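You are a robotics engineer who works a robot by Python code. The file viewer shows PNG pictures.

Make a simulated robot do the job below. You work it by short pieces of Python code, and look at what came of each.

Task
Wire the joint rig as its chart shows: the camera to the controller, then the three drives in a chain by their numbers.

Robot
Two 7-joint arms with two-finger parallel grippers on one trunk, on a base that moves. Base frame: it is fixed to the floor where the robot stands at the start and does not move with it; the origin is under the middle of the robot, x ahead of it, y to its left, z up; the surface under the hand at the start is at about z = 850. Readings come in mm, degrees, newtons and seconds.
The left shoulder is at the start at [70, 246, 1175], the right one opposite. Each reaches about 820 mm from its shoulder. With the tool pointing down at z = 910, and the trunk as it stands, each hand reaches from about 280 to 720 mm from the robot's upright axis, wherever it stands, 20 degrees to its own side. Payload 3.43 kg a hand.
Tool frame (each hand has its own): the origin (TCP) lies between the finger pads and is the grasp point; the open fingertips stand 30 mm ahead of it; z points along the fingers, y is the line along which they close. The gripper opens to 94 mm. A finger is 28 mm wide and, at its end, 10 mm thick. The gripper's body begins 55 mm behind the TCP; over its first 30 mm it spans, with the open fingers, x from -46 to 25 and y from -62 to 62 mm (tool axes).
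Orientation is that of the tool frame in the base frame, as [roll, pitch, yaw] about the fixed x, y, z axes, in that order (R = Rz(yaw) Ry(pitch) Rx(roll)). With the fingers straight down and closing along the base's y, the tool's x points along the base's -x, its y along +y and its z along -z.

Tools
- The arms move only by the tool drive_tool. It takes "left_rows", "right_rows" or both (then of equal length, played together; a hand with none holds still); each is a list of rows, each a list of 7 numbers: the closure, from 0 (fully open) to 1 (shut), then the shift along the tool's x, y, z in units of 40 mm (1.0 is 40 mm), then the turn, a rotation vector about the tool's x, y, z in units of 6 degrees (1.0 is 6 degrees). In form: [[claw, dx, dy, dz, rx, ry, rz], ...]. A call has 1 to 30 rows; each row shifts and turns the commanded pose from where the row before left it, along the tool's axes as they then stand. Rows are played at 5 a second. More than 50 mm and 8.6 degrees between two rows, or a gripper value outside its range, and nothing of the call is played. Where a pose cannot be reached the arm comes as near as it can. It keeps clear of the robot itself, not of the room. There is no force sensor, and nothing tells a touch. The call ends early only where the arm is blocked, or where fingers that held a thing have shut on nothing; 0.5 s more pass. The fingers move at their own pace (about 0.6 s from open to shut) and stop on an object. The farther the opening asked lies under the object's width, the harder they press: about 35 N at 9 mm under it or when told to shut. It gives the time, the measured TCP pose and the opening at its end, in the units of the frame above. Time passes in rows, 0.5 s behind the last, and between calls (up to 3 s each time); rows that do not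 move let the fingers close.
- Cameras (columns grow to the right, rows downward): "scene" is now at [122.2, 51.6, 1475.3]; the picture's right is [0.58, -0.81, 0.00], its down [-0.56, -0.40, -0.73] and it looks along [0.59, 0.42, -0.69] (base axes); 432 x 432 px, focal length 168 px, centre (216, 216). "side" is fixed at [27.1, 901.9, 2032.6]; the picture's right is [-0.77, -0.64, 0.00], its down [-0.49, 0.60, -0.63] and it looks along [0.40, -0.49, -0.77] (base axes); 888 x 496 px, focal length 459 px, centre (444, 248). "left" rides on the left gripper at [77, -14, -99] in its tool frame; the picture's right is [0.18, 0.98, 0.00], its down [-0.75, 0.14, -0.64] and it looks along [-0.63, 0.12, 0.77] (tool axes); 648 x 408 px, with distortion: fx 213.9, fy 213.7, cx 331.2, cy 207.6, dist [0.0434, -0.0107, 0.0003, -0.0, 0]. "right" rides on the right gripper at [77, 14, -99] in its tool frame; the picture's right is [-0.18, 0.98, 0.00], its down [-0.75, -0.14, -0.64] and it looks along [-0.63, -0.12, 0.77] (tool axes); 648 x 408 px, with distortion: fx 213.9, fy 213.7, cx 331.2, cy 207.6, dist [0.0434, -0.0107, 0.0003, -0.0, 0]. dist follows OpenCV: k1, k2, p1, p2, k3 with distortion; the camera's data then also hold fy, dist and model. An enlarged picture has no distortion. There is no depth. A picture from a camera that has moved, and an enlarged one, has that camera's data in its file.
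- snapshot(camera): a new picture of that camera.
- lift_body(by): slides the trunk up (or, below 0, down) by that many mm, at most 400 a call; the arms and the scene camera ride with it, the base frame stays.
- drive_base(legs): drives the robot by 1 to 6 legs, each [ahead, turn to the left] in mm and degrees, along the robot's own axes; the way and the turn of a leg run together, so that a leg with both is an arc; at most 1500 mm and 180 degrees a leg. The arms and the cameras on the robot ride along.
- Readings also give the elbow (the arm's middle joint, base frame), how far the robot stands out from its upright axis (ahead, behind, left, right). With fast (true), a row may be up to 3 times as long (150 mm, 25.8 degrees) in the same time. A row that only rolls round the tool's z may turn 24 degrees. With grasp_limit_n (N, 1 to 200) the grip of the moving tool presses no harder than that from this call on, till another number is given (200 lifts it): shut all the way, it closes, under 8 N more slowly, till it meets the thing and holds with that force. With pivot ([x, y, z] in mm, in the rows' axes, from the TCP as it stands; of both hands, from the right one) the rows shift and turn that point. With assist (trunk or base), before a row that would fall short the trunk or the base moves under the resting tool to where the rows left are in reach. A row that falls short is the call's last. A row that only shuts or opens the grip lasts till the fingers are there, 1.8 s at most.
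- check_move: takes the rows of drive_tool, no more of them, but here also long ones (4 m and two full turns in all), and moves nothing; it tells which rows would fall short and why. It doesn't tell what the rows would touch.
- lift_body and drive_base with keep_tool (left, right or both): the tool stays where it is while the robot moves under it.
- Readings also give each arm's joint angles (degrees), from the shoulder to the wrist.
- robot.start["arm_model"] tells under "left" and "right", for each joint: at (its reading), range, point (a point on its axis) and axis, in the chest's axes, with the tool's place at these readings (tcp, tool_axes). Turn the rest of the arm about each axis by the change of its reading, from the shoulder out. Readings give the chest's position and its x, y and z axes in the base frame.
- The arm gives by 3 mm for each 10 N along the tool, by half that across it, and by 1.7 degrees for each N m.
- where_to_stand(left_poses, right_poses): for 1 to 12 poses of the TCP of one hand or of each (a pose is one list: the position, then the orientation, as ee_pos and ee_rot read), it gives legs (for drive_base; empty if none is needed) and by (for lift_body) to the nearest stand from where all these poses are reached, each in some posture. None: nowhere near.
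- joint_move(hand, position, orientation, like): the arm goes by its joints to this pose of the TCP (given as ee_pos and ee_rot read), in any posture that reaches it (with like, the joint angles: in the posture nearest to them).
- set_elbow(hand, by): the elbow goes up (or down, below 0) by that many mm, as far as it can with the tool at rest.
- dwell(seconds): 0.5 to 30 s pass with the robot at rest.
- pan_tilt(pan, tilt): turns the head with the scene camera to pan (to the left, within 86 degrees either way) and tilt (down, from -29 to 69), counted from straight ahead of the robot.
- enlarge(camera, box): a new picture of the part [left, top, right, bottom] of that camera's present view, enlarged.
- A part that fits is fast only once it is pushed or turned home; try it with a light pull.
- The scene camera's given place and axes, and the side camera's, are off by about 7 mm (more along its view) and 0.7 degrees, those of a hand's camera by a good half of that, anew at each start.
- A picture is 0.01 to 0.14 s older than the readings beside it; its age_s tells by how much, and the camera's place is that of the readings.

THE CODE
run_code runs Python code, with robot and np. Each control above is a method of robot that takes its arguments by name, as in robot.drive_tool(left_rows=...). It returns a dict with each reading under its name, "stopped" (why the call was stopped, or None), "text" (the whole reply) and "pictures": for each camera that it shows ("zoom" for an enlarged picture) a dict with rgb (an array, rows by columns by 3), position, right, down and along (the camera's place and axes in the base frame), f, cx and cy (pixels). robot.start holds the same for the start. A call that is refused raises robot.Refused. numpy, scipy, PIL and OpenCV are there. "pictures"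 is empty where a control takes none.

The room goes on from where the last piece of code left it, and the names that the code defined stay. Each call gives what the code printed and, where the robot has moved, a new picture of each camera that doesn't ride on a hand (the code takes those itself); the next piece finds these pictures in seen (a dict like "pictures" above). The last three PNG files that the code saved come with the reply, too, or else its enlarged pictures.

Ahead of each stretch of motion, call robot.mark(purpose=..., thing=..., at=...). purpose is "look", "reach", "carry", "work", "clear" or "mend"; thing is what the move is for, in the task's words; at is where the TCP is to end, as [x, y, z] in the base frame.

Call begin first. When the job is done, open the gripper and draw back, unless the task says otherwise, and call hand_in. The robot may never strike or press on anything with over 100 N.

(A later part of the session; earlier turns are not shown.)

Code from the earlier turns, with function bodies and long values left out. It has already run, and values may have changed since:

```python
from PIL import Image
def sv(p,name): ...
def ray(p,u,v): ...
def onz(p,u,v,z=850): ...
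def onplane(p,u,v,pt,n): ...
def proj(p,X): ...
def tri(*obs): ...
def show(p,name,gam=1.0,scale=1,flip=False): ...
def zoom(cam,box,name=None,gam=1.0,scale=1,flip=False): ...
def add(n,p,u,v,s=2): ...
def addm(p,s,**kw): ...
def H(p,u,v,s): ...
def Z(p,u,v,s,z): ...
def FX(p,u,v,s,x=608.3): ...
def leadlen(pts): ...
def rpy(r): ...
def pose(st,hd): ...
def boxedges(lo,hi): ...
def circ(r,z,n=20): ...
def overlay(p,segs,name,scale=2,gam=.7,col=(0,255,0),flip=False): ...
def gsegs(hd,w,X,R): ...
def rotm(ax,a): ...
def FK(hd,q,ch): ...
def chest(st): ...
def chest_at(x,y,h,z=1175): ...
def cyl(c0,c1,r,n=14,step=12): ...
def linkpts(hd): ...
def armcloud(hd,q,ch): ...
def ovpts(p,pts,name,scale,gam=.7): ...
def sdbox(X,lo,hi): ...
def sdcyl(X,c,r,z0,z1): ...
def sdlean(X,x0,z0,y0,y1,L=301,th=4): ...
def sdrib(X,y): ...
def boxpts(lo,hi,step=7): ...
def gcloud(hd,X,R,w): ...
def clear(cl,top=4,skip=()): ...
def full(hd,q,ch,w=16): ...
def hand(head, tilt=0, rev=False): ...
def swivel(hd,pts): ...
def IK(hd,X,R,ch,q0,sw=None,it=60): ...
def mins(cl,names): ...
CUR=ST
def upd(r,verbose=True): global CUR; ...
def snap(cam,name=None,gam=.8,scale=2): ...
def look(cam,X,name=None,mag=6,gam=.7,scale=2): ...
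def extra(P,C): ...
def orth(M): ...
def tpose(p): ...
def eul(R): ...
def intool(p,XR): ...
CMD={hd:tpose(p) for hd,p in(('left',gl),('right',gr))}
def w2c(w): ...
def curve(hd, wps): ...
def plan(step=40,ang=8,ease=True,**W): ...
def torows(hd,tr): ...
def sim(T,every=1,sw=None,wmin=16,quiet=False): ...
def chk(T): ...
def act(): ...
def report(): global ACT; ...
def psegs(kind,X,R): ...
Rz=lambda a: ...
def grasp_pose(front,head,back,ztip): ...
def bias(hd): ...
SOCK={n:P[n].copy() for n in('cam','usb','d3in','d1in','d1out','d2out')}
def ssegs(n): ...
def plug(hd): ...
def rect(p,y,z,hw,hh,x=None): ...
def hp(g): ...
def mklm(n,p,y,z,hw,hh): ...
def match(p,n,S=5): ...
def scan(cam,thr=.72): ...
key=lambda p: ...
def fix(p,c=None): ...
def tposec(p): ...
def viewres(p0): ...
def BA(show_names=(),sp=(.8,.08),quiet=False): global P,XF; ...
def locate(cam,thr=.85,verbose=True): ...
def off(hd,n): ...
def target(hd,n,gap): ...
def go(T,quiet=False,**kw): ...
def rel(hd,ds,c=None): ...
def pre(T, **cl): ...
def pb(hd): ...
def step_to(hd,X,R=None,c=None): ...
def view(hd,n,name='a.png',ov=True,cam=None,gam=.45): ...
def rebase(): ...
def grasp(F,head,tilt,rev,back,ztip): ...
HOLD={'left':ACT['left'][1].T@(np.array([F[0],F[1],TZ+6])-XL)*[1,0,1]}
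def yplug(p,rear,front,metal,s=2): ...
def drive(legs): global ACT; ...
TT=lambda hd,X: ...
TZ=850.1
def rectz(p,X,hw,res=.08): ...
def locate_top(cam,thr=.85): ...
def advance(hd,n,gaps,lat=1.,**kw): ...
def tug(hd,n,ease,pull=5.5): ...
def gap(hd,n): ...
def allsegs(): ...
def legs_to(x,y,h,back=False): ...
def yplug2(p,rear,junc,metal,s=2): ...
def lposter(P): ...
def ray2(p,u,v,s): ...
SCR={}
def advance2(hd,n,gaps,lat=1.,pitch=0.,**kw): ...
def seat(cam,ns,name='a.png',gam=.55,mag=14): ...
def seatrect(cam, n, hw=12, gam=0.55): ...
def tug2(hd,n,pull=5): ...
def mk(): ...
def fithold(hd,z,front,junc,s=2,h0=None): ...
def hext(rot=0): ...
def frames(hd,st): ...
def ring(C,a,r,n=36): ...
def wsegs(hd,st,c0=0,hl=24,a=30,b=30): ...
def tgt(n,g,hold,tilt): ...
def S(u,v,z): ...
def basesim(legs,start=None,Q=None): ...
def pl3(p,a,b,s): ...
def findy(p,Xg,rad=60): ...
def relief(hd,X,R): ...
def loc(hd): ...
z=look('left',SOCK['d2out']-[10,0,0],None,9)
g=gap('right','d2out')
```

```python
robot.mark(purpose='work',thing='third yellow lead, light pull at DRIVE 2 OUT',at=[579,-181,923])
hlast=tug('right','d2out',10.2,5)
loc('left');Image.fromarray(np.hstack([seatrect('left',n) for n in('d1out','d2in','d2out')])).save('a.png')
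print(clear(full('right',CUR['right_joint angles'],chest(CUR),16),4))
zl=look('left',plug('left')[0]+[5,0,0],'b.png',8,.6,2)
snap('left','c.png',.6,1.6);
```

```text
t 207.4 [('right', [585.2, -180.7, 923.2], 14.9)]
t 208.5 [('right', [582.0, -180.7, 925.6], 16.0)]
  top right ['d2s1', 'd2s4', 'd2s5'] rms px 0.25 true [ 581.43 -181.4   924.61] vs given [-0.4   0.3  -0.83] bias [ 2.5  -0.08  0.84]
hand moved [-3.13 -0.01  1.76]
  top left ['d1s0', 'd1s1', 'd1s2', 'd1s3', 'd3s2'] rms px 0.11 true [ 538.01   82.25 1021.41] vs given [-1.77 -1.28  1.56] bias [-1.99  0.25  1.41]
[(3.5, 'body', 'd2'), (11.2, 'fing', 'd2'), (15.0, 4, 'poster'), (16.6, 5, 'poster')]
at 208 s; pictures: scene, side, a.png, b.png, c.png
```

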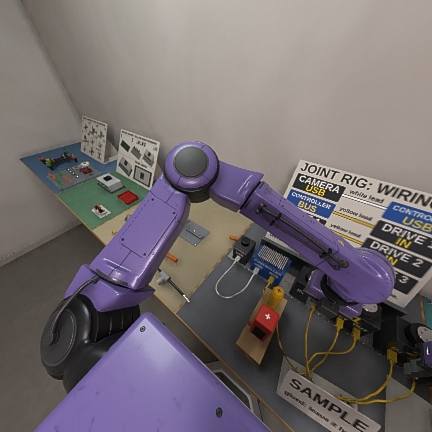

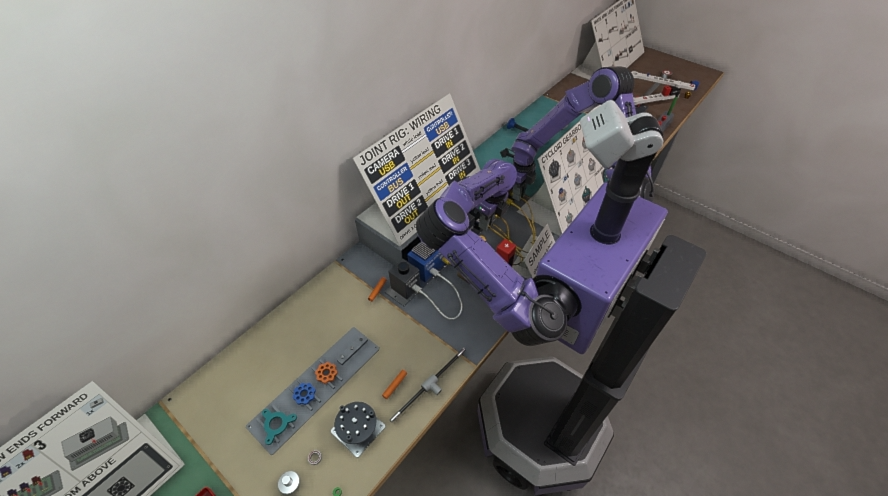

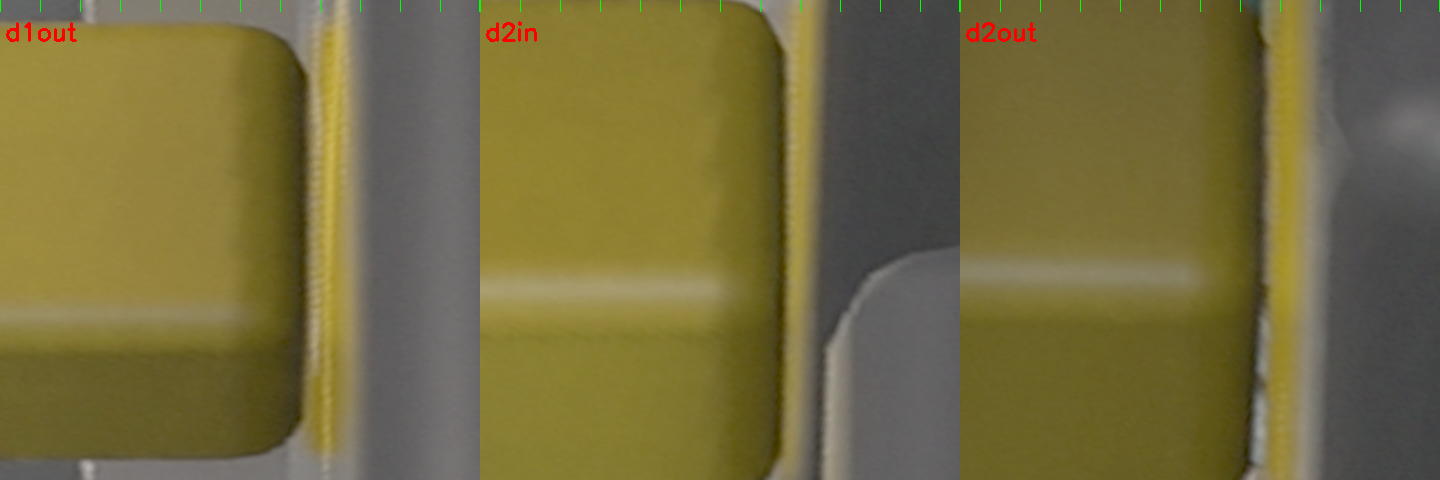

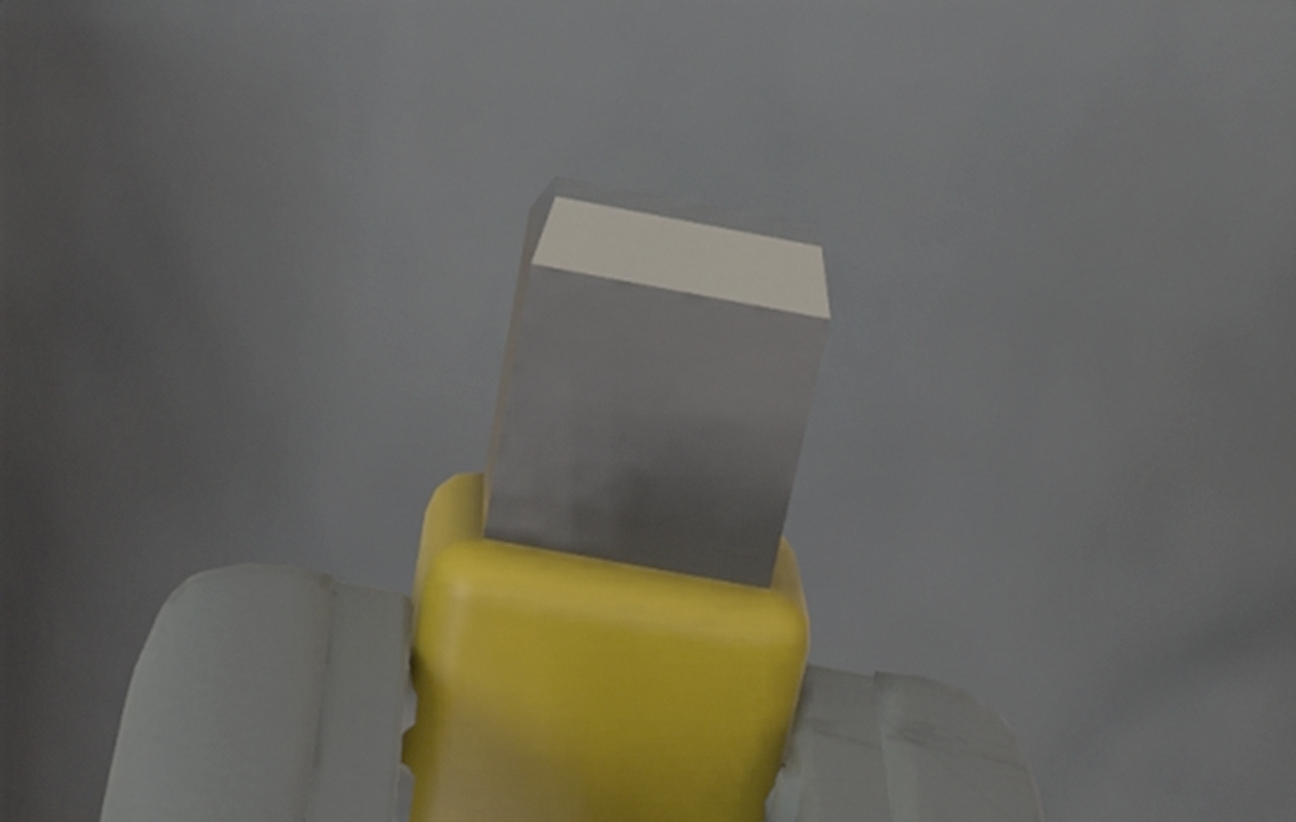

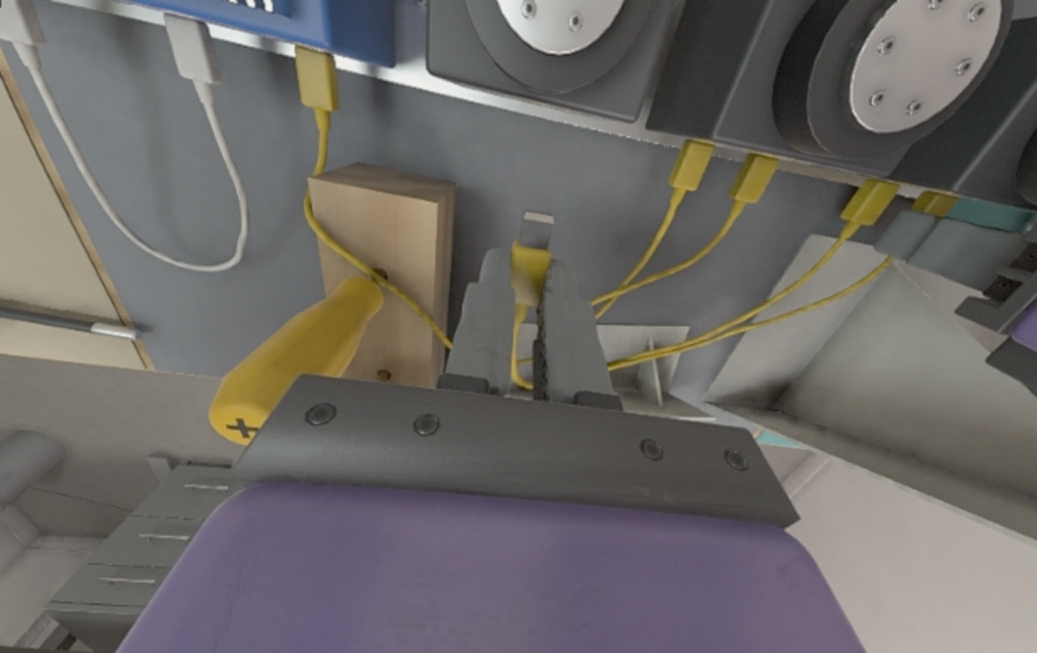

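```python
pl_=snap('left')
print('block top corner',Z(pl_,443,205,1.6,920),'foot',Z(pl_,456,183,1.6,TZ),Z(pl_,308,179,1.6,920),Z(pl_,357,162,1.6,TZ))
hf=fithold('left',zl,[(532,263),(830,318)],[(484,537),(770,586)])
HOLD['left']=((2*hf+HOLD['left'])/3+[.07,0,-.15])*[1,0,1];print(HOLD)
X0=CMD['right'][0];Xt,Rt=target('left','d3in',15.5);print(Xt)
T=pre(plan(36,8,right=[(X0+[3,6,48],hand(0,-1.3,True),None),([592,-135,1035],hand(-5,0,True),None),([564,-88,1102],hand(-48,0,True),None)],
 left=[([546,85,1012],None,None),([566,98,968],Rt,None),(Xt+[0,-1,0],Rt,None)]),right=w2c(30))
for k in T: T[k].append(T[k][-1])
sim(T);chk(T)
```

```text
block top corner [549.32 131.91 920.  ] foot [548.7  135.18 850.1 ] [548.63 205.33 920.  ] [548.74 205.99 850.1 ]
hold [18.36 -0.07 30.75  0.1  -1.07  0.12] sd [0.16 0.06 0.29 0.56 0.55 0.14] res [ 0.04 -0.01 -0.05 -0.2   0.17 -0.   -0.16  0.23]
{'left': array([18.45, -0.  , 30.62])}
[570.75 111.02 922.75]
 0 | l [ 540   82 1020] e0 j7 -71 sw 56 [(33.1, 'body', 'ysd'), (49.2, 'fing', 'ysd')] | r [ 579 -181  924] e0 j7 5 sw 17 [(6.3, 'body', 'd2'), (12.6, 4, 'poster')] | arms 175
 1 | l [ 542   83 1018] e0 j7 -71 sw 56 [(31.3, 'body', 'ysd'), (48.9, 'fing', 'ysd')] | r [ 580 -180  945] e0 j7 4 sw 18 [(14.3, 'fing', 'd2'), (16.8, 5, 'poster')] | arms 169
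 2 | l [ 548   86 1009] e0 j7 -72 sw 56 [(24.9, 'body', 'ysd'), (46.3, 'fing', 'd3')] | r [ 583 -173  979] e0 j7 2 sw 19 [(11.9, 'fing', 'd2'), (21.8, 'body', 'poster')] | arms 163
 3 | l [559  92 989] e0 j7 -73 sw 57 [(21.1, 'body', 'ysd'), (32.1, 'fing', 'd3')] | r [ 589 -154 1009] e0 j7 3 sw 18 [(10.3, 'fing', 'd2'), (15.6, 'body', 'poster')] | arms 150
 4 | l [566  98 967] e0 j7 -74 sw 58 [(20.9, 'body', 'ysd'), (24.5, 'fing', 'd3')] | r [ 592 -134 1037] e0 j7 6 sw 17 [(16.7, 'body', 'poster'), (29.4, 'fing', 'd2')] | arms 136
 5 | l [568 102 953] e0 j7 -74 sw 58 [(16.1, 'fing', 'block'), (19.4, 'body', 'ysd')] | r [ 588 -120 1057] e0 j7 12 sw 15 [(25.5, 'body', 'poster'), (40.6, 'fing', 'poster')] | arms 126
 6 | l [569 104 945] e0 j7 -74 sw 58 [(13.9, 'fing', 'block'), (18.9, 'body', 'ysd')] | r [ 583 -111 1069] e0 j7 18 sw 13 [(20.9, 'body', 'poster'), (36.0, 'fing', 'poster')] | arms 119
 7 | l [570 106 938] e0 j7 -74 sw 58 [(12.3, 'fing', 'block'), (18.8, 'body', 'ysd')] | r [ 578 -104 1080] e0 j7 24 sw 11 [(29.2, 'body', 'poster'), (36.4, 'fing', 'poster')] | arms 113
 8 | l [571 108 931] e0 j7 -75 sw 58 [(8.5, 'fing', 'block'), (18.7, 'body', 'ysd')] | r [ 572  -97 1089] e12 j7 32 sw 10 [(33.1, 'body', 'poster'), (38.9, 'fing', 'poster')] | arms 110
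 9 | l [571 109 925] e0 j7 -75 sw 58 [(5.6, 'fing', 'block'), (18.4, 'body', 'ysd')] | r [ 567  -91 1098] e25 j7 43 sw 13 [(32.9, 'body', 'poster'), (37.9, 'fing', 'poster')] | arms 107
10 | l [571 110 923] e0 j7 -74 sw 58 [(5.3, 'fing', 'block'), (18.3, 'body', 'ysd')] | r [ 564  -88 1102] e22 j7 53 sw 20 [(37.0, 'body', 'poster'), (38.4, 'fing', 'poster')] | arms 108
11 | l [571 110 923] e0 j7 -74 sw 58 [(5.3, 'fing', 'block'), (18.3, 'body', 'ysd')] | r [ 564  -88 1102] e9 j7 58 sw 27 [(39.4, 'fing', 'poster'), (44.8, 'body', 'poster')] | arms 111
every row is in reach
at 208 s; pictures: scene, side
```

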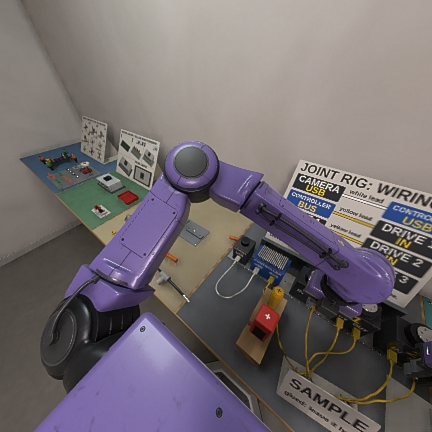

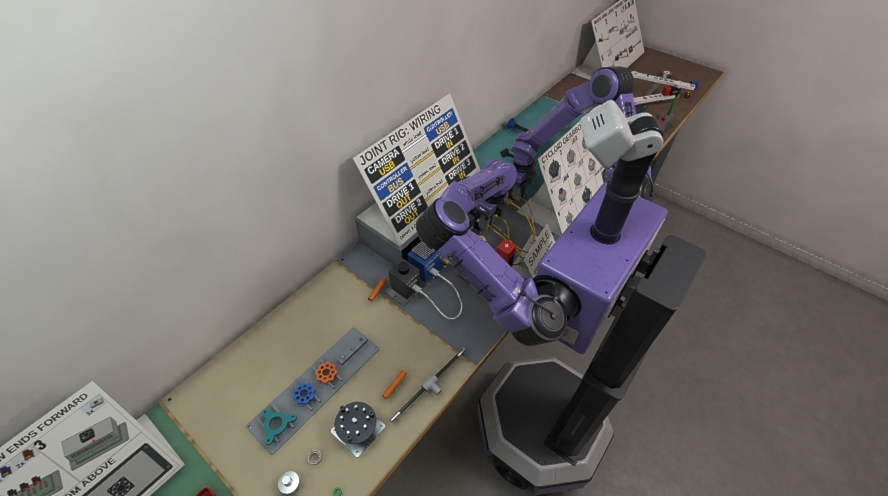

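```python
Xt,Rt=target('left','d3in',16)
T=pre(plan(36,8,right=[(X0+[3,6,48],hand(0,-1.3,True),None),([600,-135,1058],hand(-6,0,True),None),([604,-128,1130],hand(-85,0,True),None)],
 left=[([546,85,1012],None,None),([564,96,975],Rt,None),(Xt+[0,-.5,0],Rt,None)]),right=w2c(30))
for k in T: T[k].append(T[k][-1])
sim(T)
txt=robot.check_move(**{hd+'_rows':torows(hd,t) for hd,t in T.items()})['text'];print(txt)
```

```text
0 | l [ 540   82 1020] e0 j7 -71 sw 56 [(33.1, 'body', 'ysd'), (49.2, 'fing', 'ysd')] | r [ 579 -181  924] e0 j7 5 sw 17 [(6.3, 'body', 'd2'), (12.6, 4, 'poster')] | arms 175
 1 | l [ 542   83 1017] e0 j7 -71 sw 56 [(30.8, 'body', 'ysd'), (48.8, 'fing', 'ysd')] | r [ 580 -179  945] e0 j7 4 sw 18 [(14.2, 'fing', 'd2'), (16.9, 5, 'poster')] | arms 169
 2 | l [ 547   86 1010] e0 j7 -72 sw 56 [(25.3, 'body', 'ysd'), (46.7, 'fing', 'd3')] | r [ 583 -173  980] e0 j7 2 sw 19 [(11.7, 'fing', 'd2'), (22.1, 'body', 'poster')] | arms 163
 3 | l [554  89 998] e0 j7 -73 sw 57 [(21.2, 'body', 'ysd'), (38.4, 'fing', 'd3')] | r [ 590 -156 1011] e0 j7 2 sw 19 [(9.9, 'fing', 'd2'), (17.5, 'body', 'poster')] | arms 149
 4 | l [561  94 984] e0 j7 -73 sw 57 [(21.5, 'body', 'ysd'), (29.4, 'fing', 'd3')] | r [ 598 -140 1042] e0 j7 3 sw 18 [(23.0, 'body', 'poster'), (30.1, 'fing', 'd2')] | arms 136
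 5 | l [565  98 968] e0 j7 -74 sw 58 [(20.6, 'body', 'ysd'), (25.3, 'fing', 'd3')] | r [ 601 -133 1070] e0 j7 6 sw 17 [(35.4, 'body', 'poster'), (54.5, 'fing', 'poster')] | arms 138
 6 | l [567 100 961] e0 j7 -74 sw 58 [(20.0, 'body', 'ysd'), (20.2, 'fing', 'block')] | r [ 602 -132 1082] e0 j7 12 sw 15 [(44.2, 'body', 'poster'), (51.9, 'fing', 'poster')] | arms 138
 7 | l [568 102 955] e0 j7 -74 sw 58 [(16.8, 'fing', 'block'), (19.2, 'body', 'ysd')] | r [ 602 -131 1090] e0 j7 17 sw 13 [(46.5, 'body', 'poster'), (49.3, 'fing', 'poster')] | arms 140
 8 | l [568 103 950] e0 j7 -74 sw 58 [(15.0, 'fing', 'block'), (18.5, 'body', 'ysd')] | r [ 603 -130 1097] e0 j7 23 sw 11 [(47.3, 'fing', 'poster'), (49.7, 'body', 'poster')] | arms 144
 9 | l [569 104 946] e0 j7 -74 sw 58 [(13.9, 'fing', 'block'), (18.4, 'body', 'ysd')] | r [ 603 -129 1103] e0 j7 29 sw 8 [(46.1, 'fing', 'poster'), (53.5, 'body', 'poster')] | arms 148
10 | l [569 105 941] e0 j7 -74 sw 58 [(12.9, 'fing', 'block'), (18.4, 'body', 'ysd')] | r [ 603 -129 1109] e0 j7 34 sw 6 [(46.1, 'fing', 'poster'), (58.3, 'body', 'poster')] | arms 150
11 | l [570 107 937] e0 j7 -74 sw 58 [(11.7, 'fing', 'block'), (18.3, 'body', 'ysd')] | r [ 604 -129 1114] e0 j7 40 sw 4 [(47.1, 'fing', 'poster'), (64.2, 'body', 'poster')] | arms 153
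12 | l [570 108 933] e0 j7 -74 sw 58 [(9.3, 'fing', 'block'), (18.1, 'body', 'ysd')] | r [ 604 -128 1119] e0 j7 45 sw 2 [(49.1, 'fing', 'poster'), (69.9, 'body', 'poster')] | arms 158
13 | l [570 109 929] e0 j7 -74 sw 58 [(6.1, 'fing', 'block'), (18.0, 'body', 'ysd')] | r [ 604 -128 1123] e0 j7 51 sw -1 [(50.5, 'fing', 'poster'), (74.5, 'body', 'poster')] | arms 165
14 | l [570 110 925] e0 j7 -74 sw 58 [(4.8, 'fing', 'block'), (17.8, 'body', 'ysd')] | r [ 604 -128 1128] e0 j7 57 sw -3 [(50.7, 'fing', 'poster'), (78.3, 'body', 'poster')] | arms 170
15 | l [570 111 923] e0 j7 -74 sw 58 [(4.7, 'fing', 'block'), (17.7, 'body', 'ysd')] | r [ 604 -128 1130] e0 j7 60 sw -4 [(50.4, 'fing', 'poster'), (79.8, 'body', 'poster')] | arms 172
16 | l [570 111 923] e0 j7 -74 sw 58 [(4.7, 'fing', 'block'), (17.7, 'body', 'ysd')] | r [ 604 -128 1130] e0 j7 60 sw -4 [(50.4, 'fing', 'poster'), (79.8, 'body', 'poster')] | arms 172
every row is in reach
at 208 s; pictures: scene, side
```

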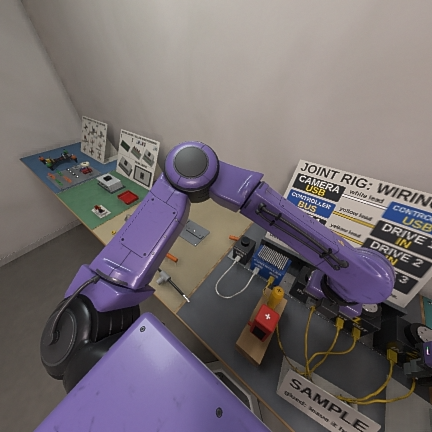

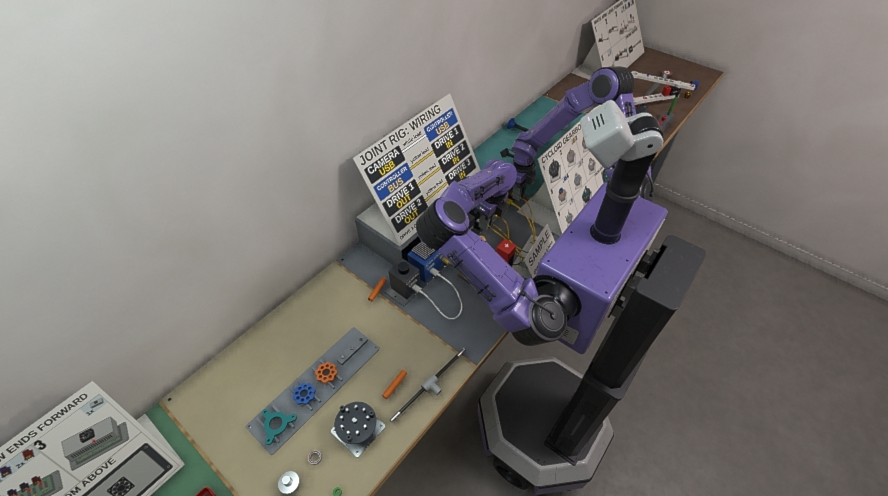

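```python
robot.mark(purpose='carry',thing='third yellow lead, plug to DRIVE 3 IN (right hand lets go at DRIVE 2 OUT)',at=[float(v) for v in Xt])
r=go(T,grasp_limit_n=200)
loc('left');locate_top('right',.85);off('left','d3in')
z=look('right',SOCK['d3in']-[8,0,0],None,10);overlay(z,allsegs(),'a.png',1.5,.55)
look('scene',np.array([520,-20,900]),'b.png',2,.7,2)
p=snap('left');segs=[]
for n,X in SCR.items(): segs+=[(X-[1,0,0],X+[1,0,0]),(X-[0,1,0],X+[0,1,0])]
overlay(p,segs,'c.png',1.6,.7)
```

```text
stopped: None t 212.5 base [140.2, 130.8, 2.2] chest [137.6, 132.1, 1176.6]
  left [569.3, 110.3, 923.3] [-179.9, -7.1, 0.1] w 14.7 q [110.7, 7.1, 60.5, 101.1, -60.9, -71.3, -74.3] sw 58
  right [601.2, -128.0, 1131.6] [-179.8, 0.1, -84.8] w 30.0 q [169.6, 22.1, 8.4, 109.1, 132.7, 77.0, 81.2] sw 25
  act left [568.35 111.32 923.13] err [-1.9   0.8   0.38] rot err [ 0.24 -0.2   0.29] [(2.5, 'fing', 'block'), (14.9, 'body', 'ysd')]
  act right [ 600.93 -128.7  1131.79] err [-3.07 -0.7   1.79] rot err [-0.03 -0.24  0.14] [(49.3, 'fing', 'poster'), (80.7, 'body', 'poster')]
  top left ['f13', 'f15', 'f16', 'd3s0', 'd3s1', 'd3s2', 'd3s3'] rms px 0.65 true [567.68 110.39 923.23] vs given [-0.67 -0.92  0.09] bias [-2.56 -0.13  0.47]
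  top right ['d1s1', 'd1s2', 'd2s0', 'd2s2', 'd2s3', 'd2s4', 'd2s5', 'd3s3'] rms px 0.33 true [ 601.83 -128.49 1131.19] vs given [ 0.9   0.21 -0.59] bias [-2.17 -0.49  1.19]
  tip-socket [-5.42 -0.58  0.65] body gap 18.42 plug rot [ 0.05 -0.29  0.04]
at 213 s; pictures: scene, side, a.png, b.png, c.png
```

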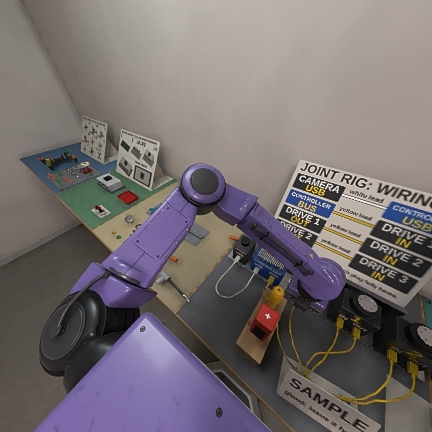

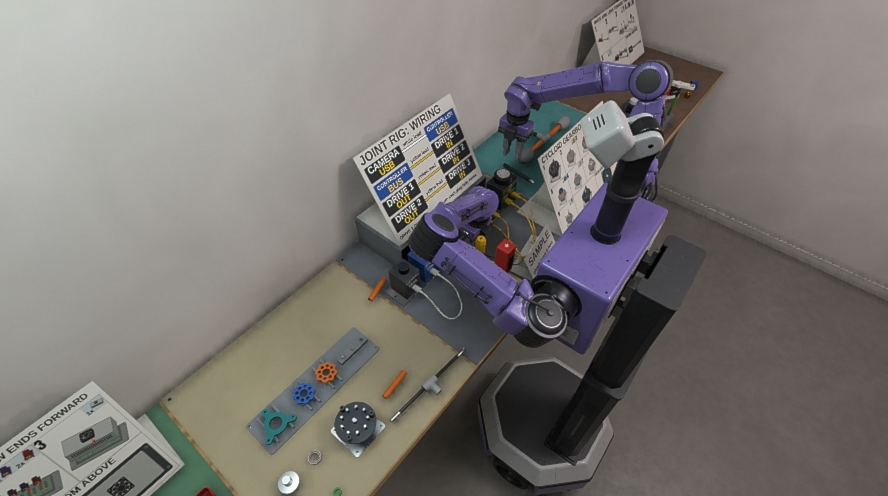

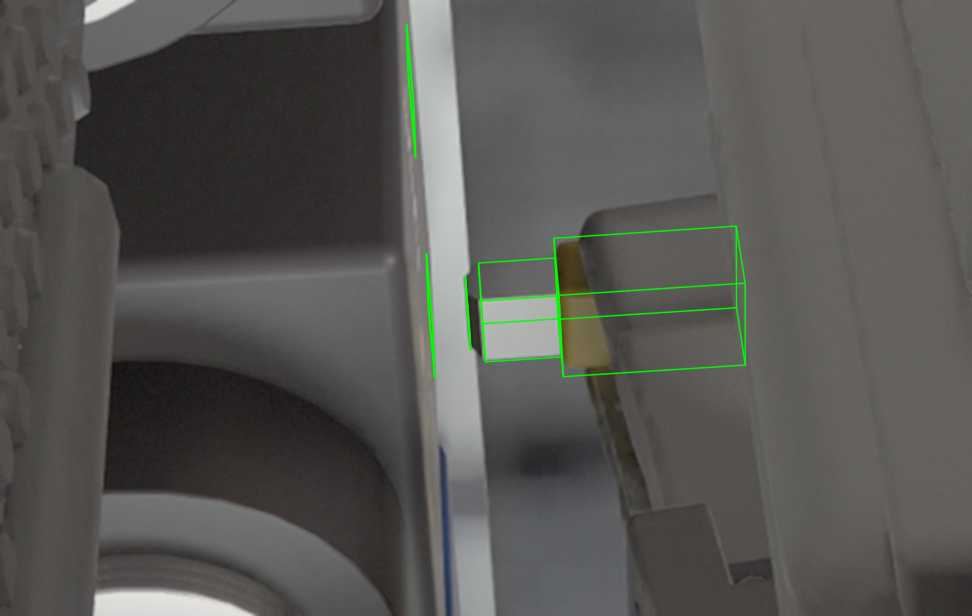

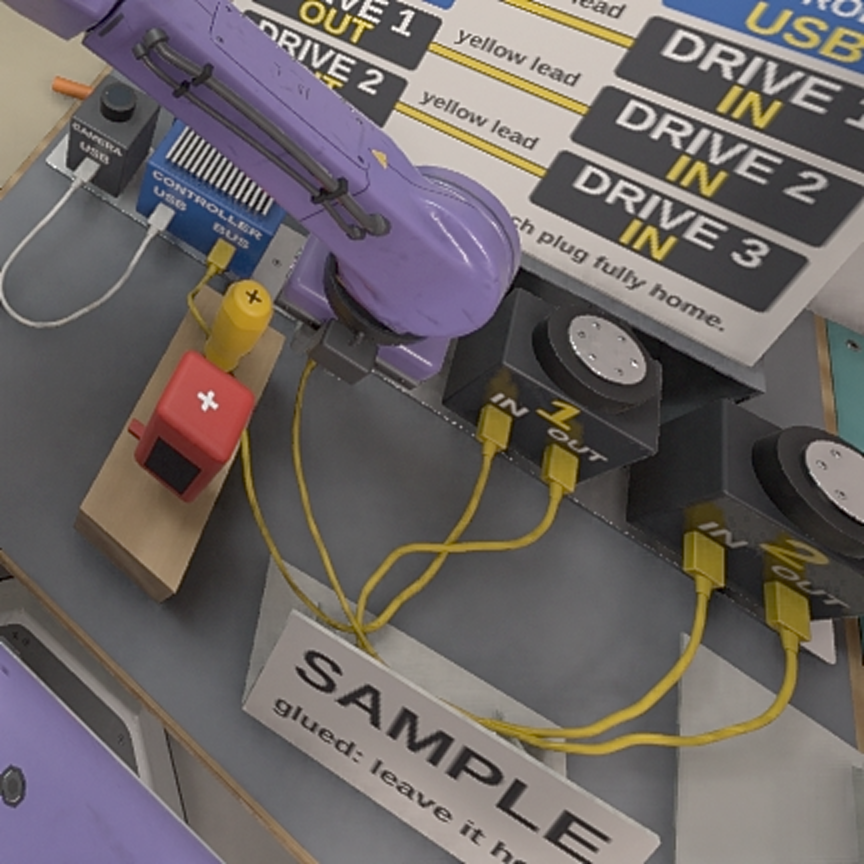

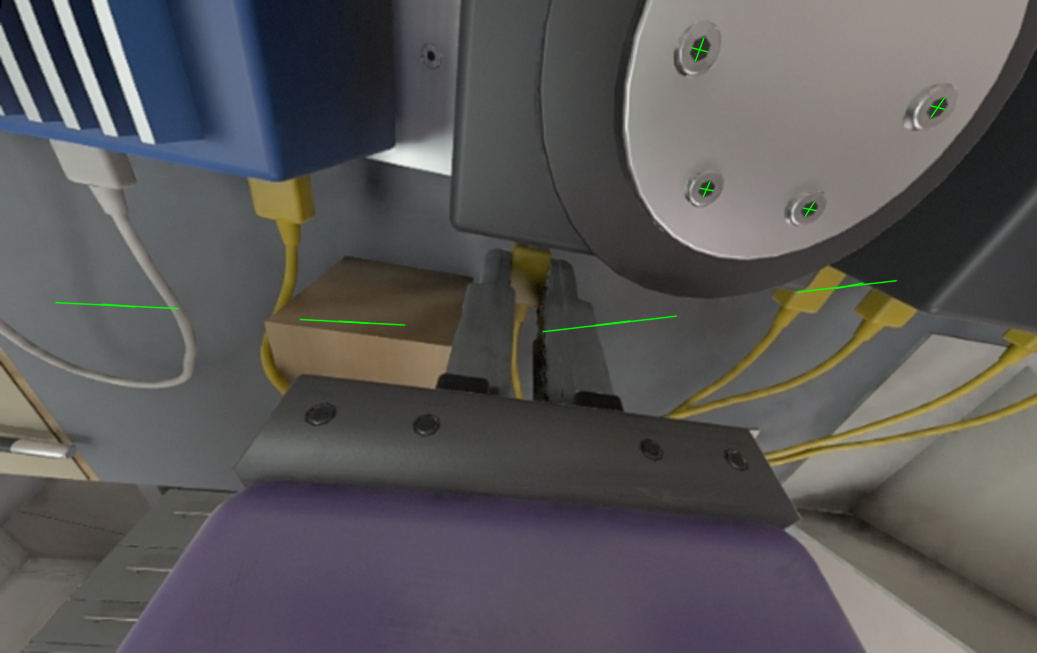

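```python
robot.mark(purpose='work',thing='third yellow lead, push into DRIVE 3 IN',at=[float(v) for v in target('left','d3in',0)[0]])
advance('left','d3in',[15.5,12.5,8.5],lat=.85)
locate_top('right',.85);z=look('right',SOCK['d3in']-[8,0,0],None,14);overlay(z,allsegs(),'a.png',1.5,.55)
```

```text
t 213.5 [('left', [576.8, 110.4, 923.0], 14.7)]
  top left ['f13', 'f15', 'f16', 'd3s0', 'd3s1', 'd3s2', 'd3s3', 'd3s4', 'd3s5'] rms px 0.54 true [575.68 111.35 922.71] vs given [-1.55 -0.42 -0.05] bias [-4.49  0.33  0.49]
  tip-socket [ 2.41  0.32 -0.07] body gap 10.59 plug rot [-0.08  0.05  0.07]
  top right ['d1s1', 'd1s2', 'd2s1', 'd2s2', 'd2s3', 'd2s4', 'd2s5', 'd3s3'] rms px 0.26 true [ 601.8  -128.35 1131.08] vs given [ 1.09  0.5  -0.72] bias [-2.2  -0.35  1.08]
at 213 s; pictures: scene, side, a.png
```

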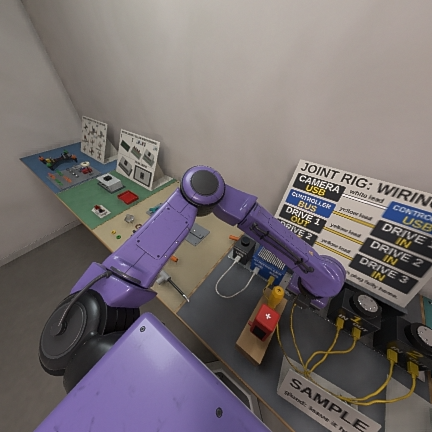

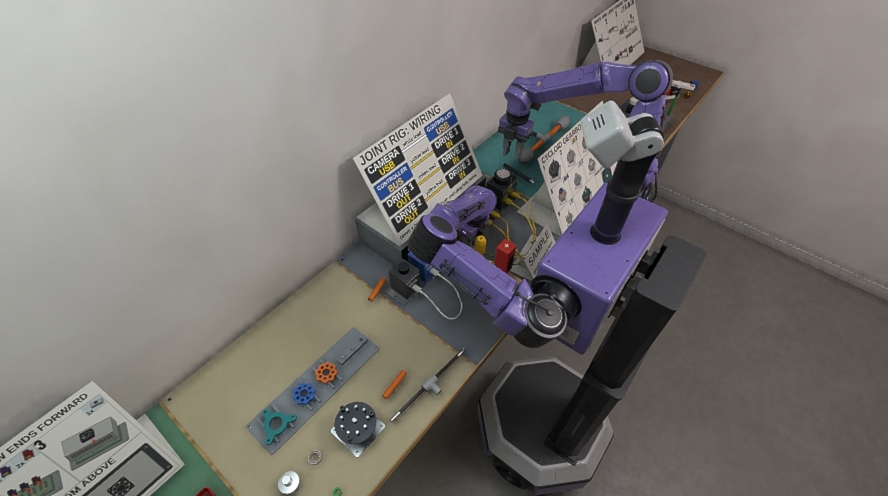

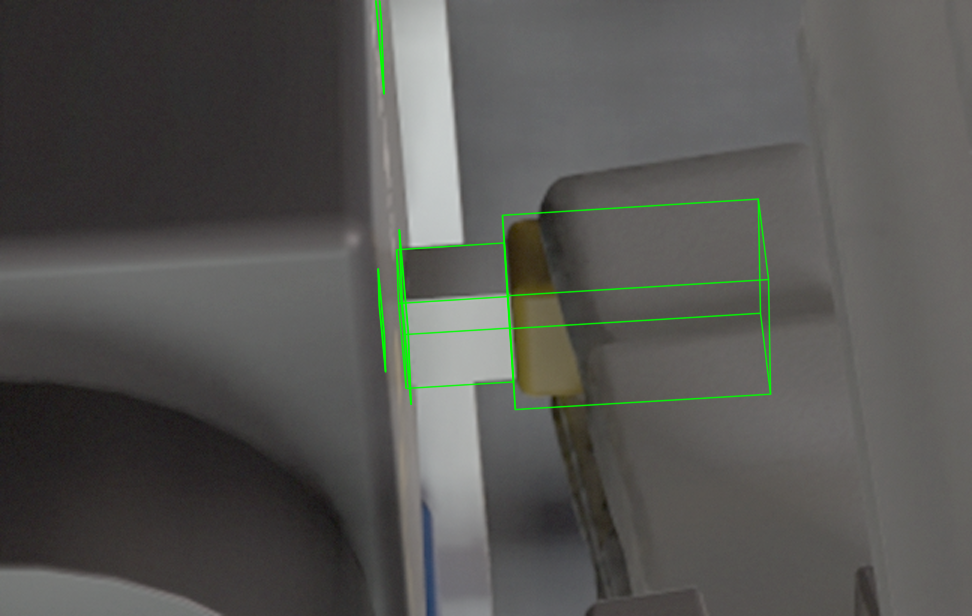

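```python
advance('left','d3in',[8,5,1.8],lat=.5)
g=gap('left','d3in')
if g<7:
    advance2('left','d3in',[g-3,min(g-5.8,-1.2)],lat=.4,pitch=0)
locate_top('right',.85);z=look('right',SOCK['d3in']-[8,0,0],'a.png',14,.55,1.5)
Image.fromarray(np.hstack([seatrect('right',n,gam=.5) for n in('d1out','d1in','d3in')])).save('b.png')
```

```text
t 214.4 [('left', [583.0, 111.9, 922.9], 14.7)]
  top left ['f15', 'f16', 'd3s0', 'd3s1', 'd3s2', 'd3s3', 'd3s4', 'd3s5'] rms px 0.58 true [581.15 110.82 922.87] vs given [-1.05  0.39 -0.08] bias [-7.8  -0.04  0.62]
  tip-socket [ 7.69 -0.12 -0.15] body gap 5.31 plug rot [0.01 0.44 0.12]
t 215.1 [('left', [587.7, 110.8, 924.2], 14.7)]
  top left ['f13', 'f15', 'f16', 'd3s0', 'd3s1', 'd3s2', 'd3s3', 'd3s4', 'd3s5'] rms px 0.42 true [585.81 110.78 922.94] vs given [-1.4   0.07  0.49] bias [-9.66 -0.12  0.64]
  tip-socket [12.27 -0.2  -0.18] body gap 0.73 plug rot [0.01 0.6  0.05]
  top right ['d1s2', 'd2s0', 'd2s1', 'd2s2', 'd2s3', 'd2s4', 'd2s5', 'd3s2'] rms px 0.26 true [ 600.12 -128.   1131.85] vs given [ 0.31 -0.3  -0.5 ] bias [-3.88  0.    1.85]
at 215 s; pictures: scene, side, a.png, b.png
```

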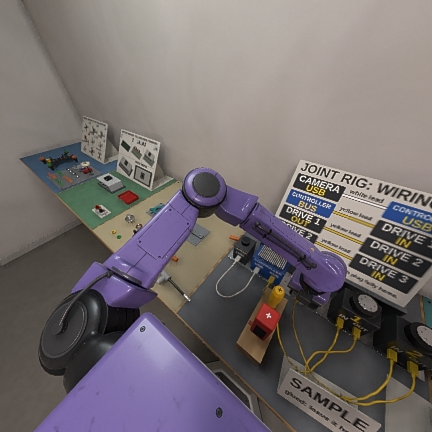

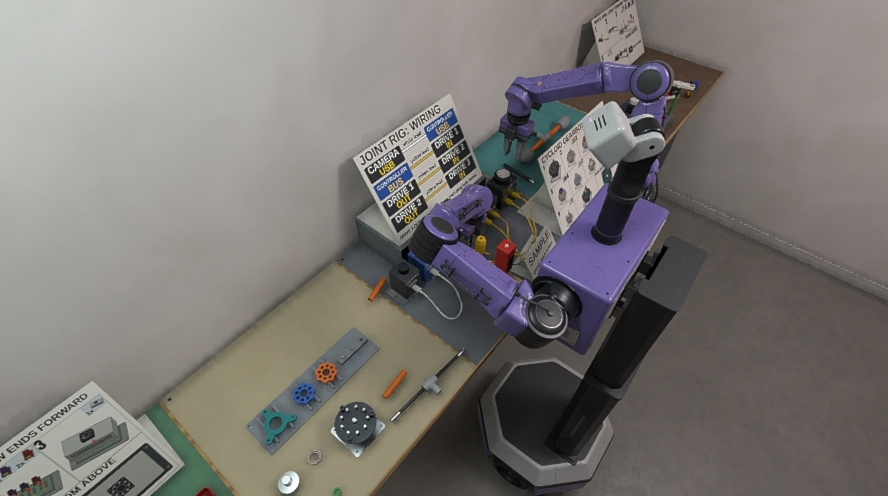

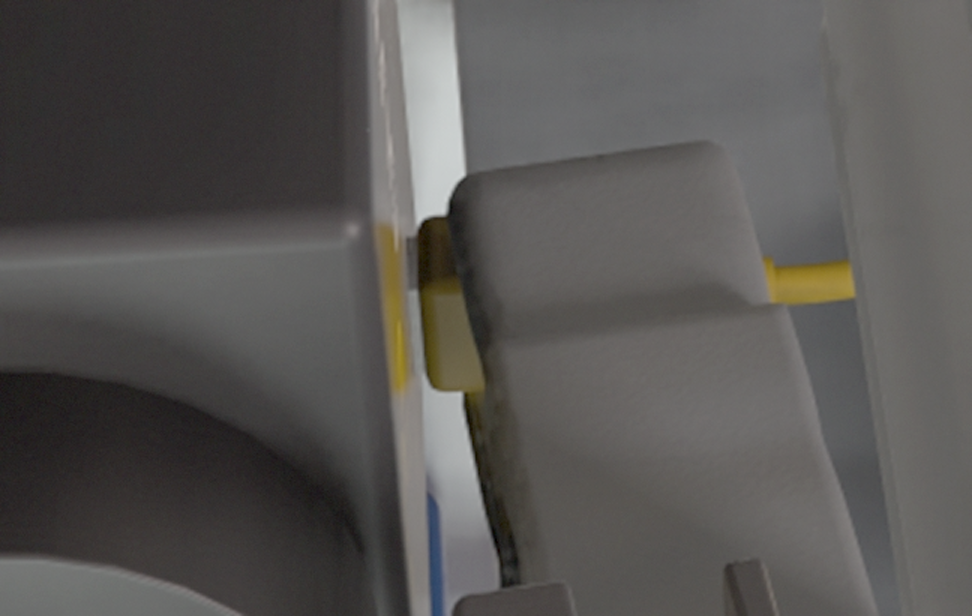

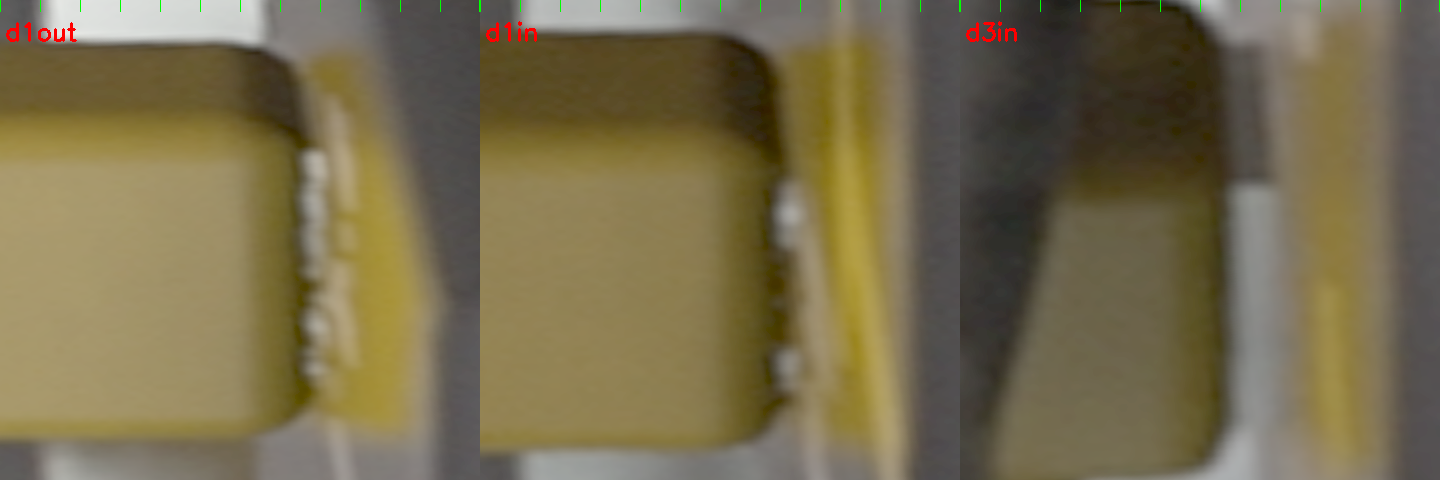

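```python
g=gap('left','d3in')
advance2('left','d3in',[g-1.6,g-2.8],lat=0,pitch=0)
locate_top('right',.85)
Image.fromarray(np.hstack([seatrect('right',n,gam=.5) for n in('d1out','d1in','d3in')])).save('b.png')
```

```text
t 215.7 [('left', [587.9, 110.8, 924.3], 14.7)]
  top left ['f11', 'f13', 'f15', 'f16', 'd3s0', 'd3s1', 'd3s2', 'd3s3', 'd3s4', 'd3s5'] rms px 0.40 true [586.75 110.75 922.91] vs given [-0.96 -0.09 -0.14] bias [-11.51  -0.16   0.61]
  tip-socket [13.15 -0.16 -0.28] body gap -0.15 plug rot [0.11 0.72 0.1 ]
  top right ['d1s2', 'd2s0', 'd2s2', 'd2s3', 'd2s4', 'd2s5', 'd3s2'] rms px 0.32 true [ 599.5  -127.97 1132.2 ] vs given [ 0.97 -0.51 -0.69] bias [-4.5   0.03  2.2 ]
at 216 s; pictures: scene, side, b.png
```

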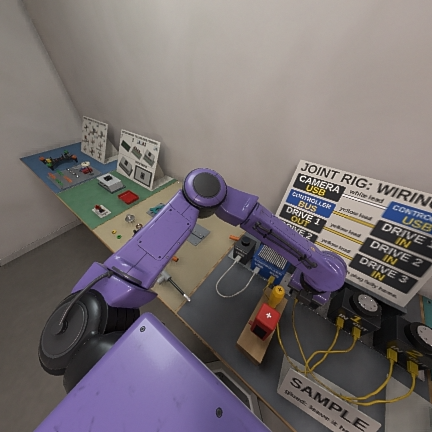

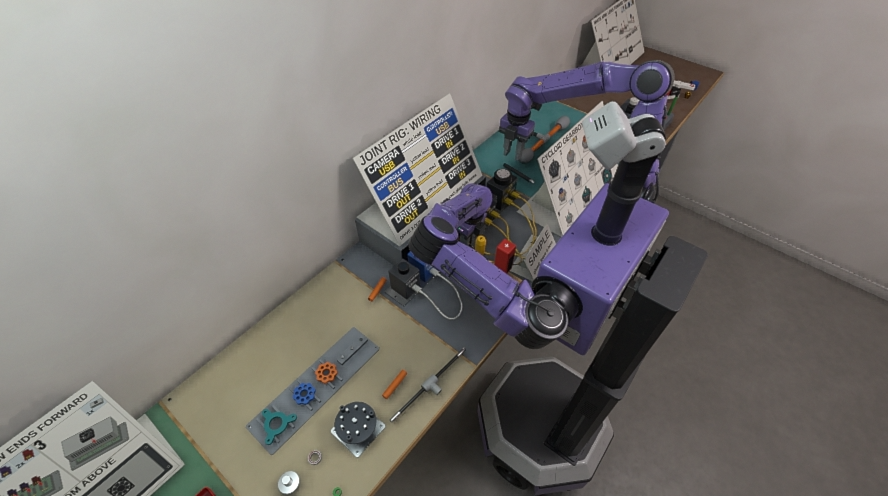

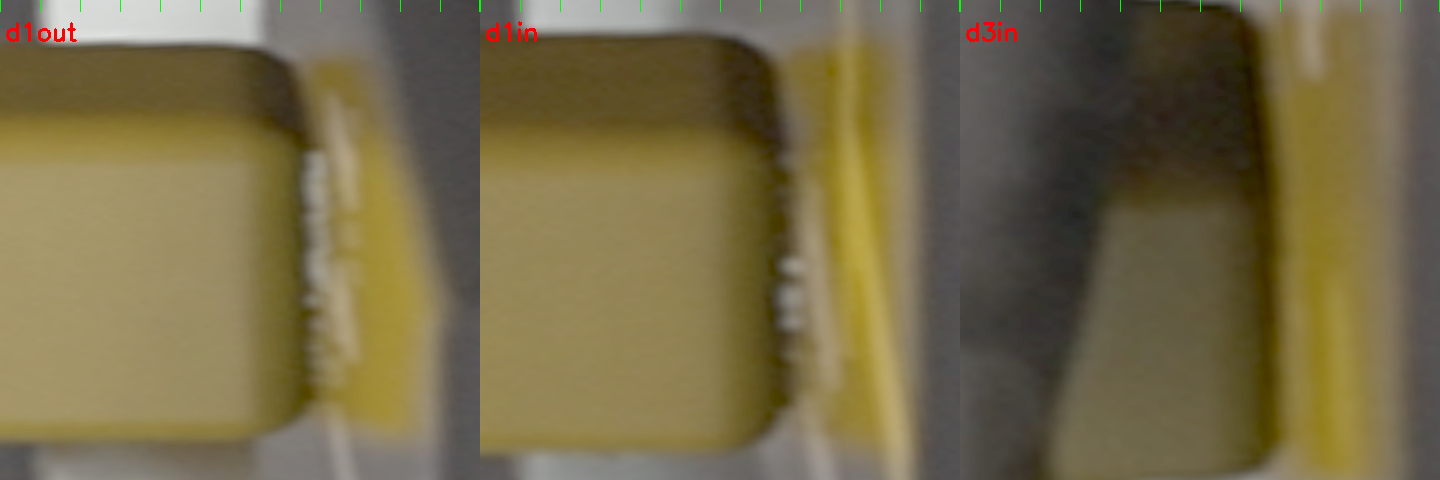

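```python
robot.mark(purpose='work',thing='third yellow lead, light pull at DRIVE 3 IN',at=[582,111,923])
hlast=tug('left','d3in',10.8,5)
locate_top('right',.85)
Image.fromarray(np.hstack([seatrect('right',n,gam=.5) for n in('d1out','d1in','d3in')])).save('b.png')
X0=CMD['left'][0]
T=pre(plan(42,8,left=[(X0+[-2,-2,55],None,None),([580,108,1060],None,w2c(50)),([535,112,1150],None,0.)]),left=w2c(28))
T2=plan(42,8,left=[(X0+[-2,-2,55],None,w2c(28)),([580,108,1060],None,w2c(45)),([535,112,1150],None,0.)])
T['left']=[T['left'][0]]+[(x,R,min(c,w2c(28))) for x,R,c in T2['left']]
sim(T);chk(T)
```

```text
t 216.4 [('left', [587.5, 110.9, 924.0], 14.7)]
t 217.6 [('left', [581.8, 110.8, 924.4], 16.0)]
  top left ['f15', 'f16', 'd3s0', 'd3s1', 'd3s2', 'd3s3', 'd3s4', 'd3s5'] rms px 0.52 true [582.4  111.22 923.69] vs given [-1.42 -0.12  0.28] bias [-0.06  0.31  1.39]
hand moved [-4.35  0.47  0.78]
  top right ['d1s1', 'd1s2', 'd2s0', 'd2s2', 'd2s3', 'd2s4', 'd2s5', 'd3s2', 'd3s3'] rms px 0.27 true [ 602.34 -128.98 1130.42] vs given [ 1.15  0.13 -1.4 ] bias [-1.66 -0.98  0.42]
 0 | l [582 111 922] e0 j7 -77 sw 59 [(8.3, 'fing', 'd3'), (11.1, 'body', 'd3')] | arms 173
 1 | l [581 110 946] e0 j7 -77 sw 58 [(9.5, 'fing', 'd3'), (17.9, 'fing', 'block')] | arms 162
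 2 | l [580 109 986] e0 j7 -77 sw 58 [(10.4, 'fing', 'd3'), (28.3, 'body', 'ysd')] | arms 152
 3 | l [ 580  108 1025] e0 j7 -78 sw 57 [(23.9, 'fing', 'd3'), (45.5, 'body', 'ysd')] | arms 149
 4 | l [ 580  108 1065] e0 j7 -78 sw 57 [(54.5, 'fing', 'ysd'), (58.6, 'fing', 'd3')] | arms 146
 5 | l [ 567  109 1102] e0 j7 -77 sw 56 [(49.0, 'fing', 'ysd'), (98.2, 'fing', 'd3')] | arms 145
 6 | l [ 545  111 1136] e0 j7 -75 sw 54 [(61.0, 'fing', 'ysd'), (101.9, 'fing', 'rsd')] | arms 141
 7 | l [ 535  112 1150] e0 j7 -74 sw 53 [(73.0, 'fing', 'ysd'), (97.5, 'fing', 'rsd')] | arms 139
every row is in reach
at 218 s; pictures: scene, side, b.png
```

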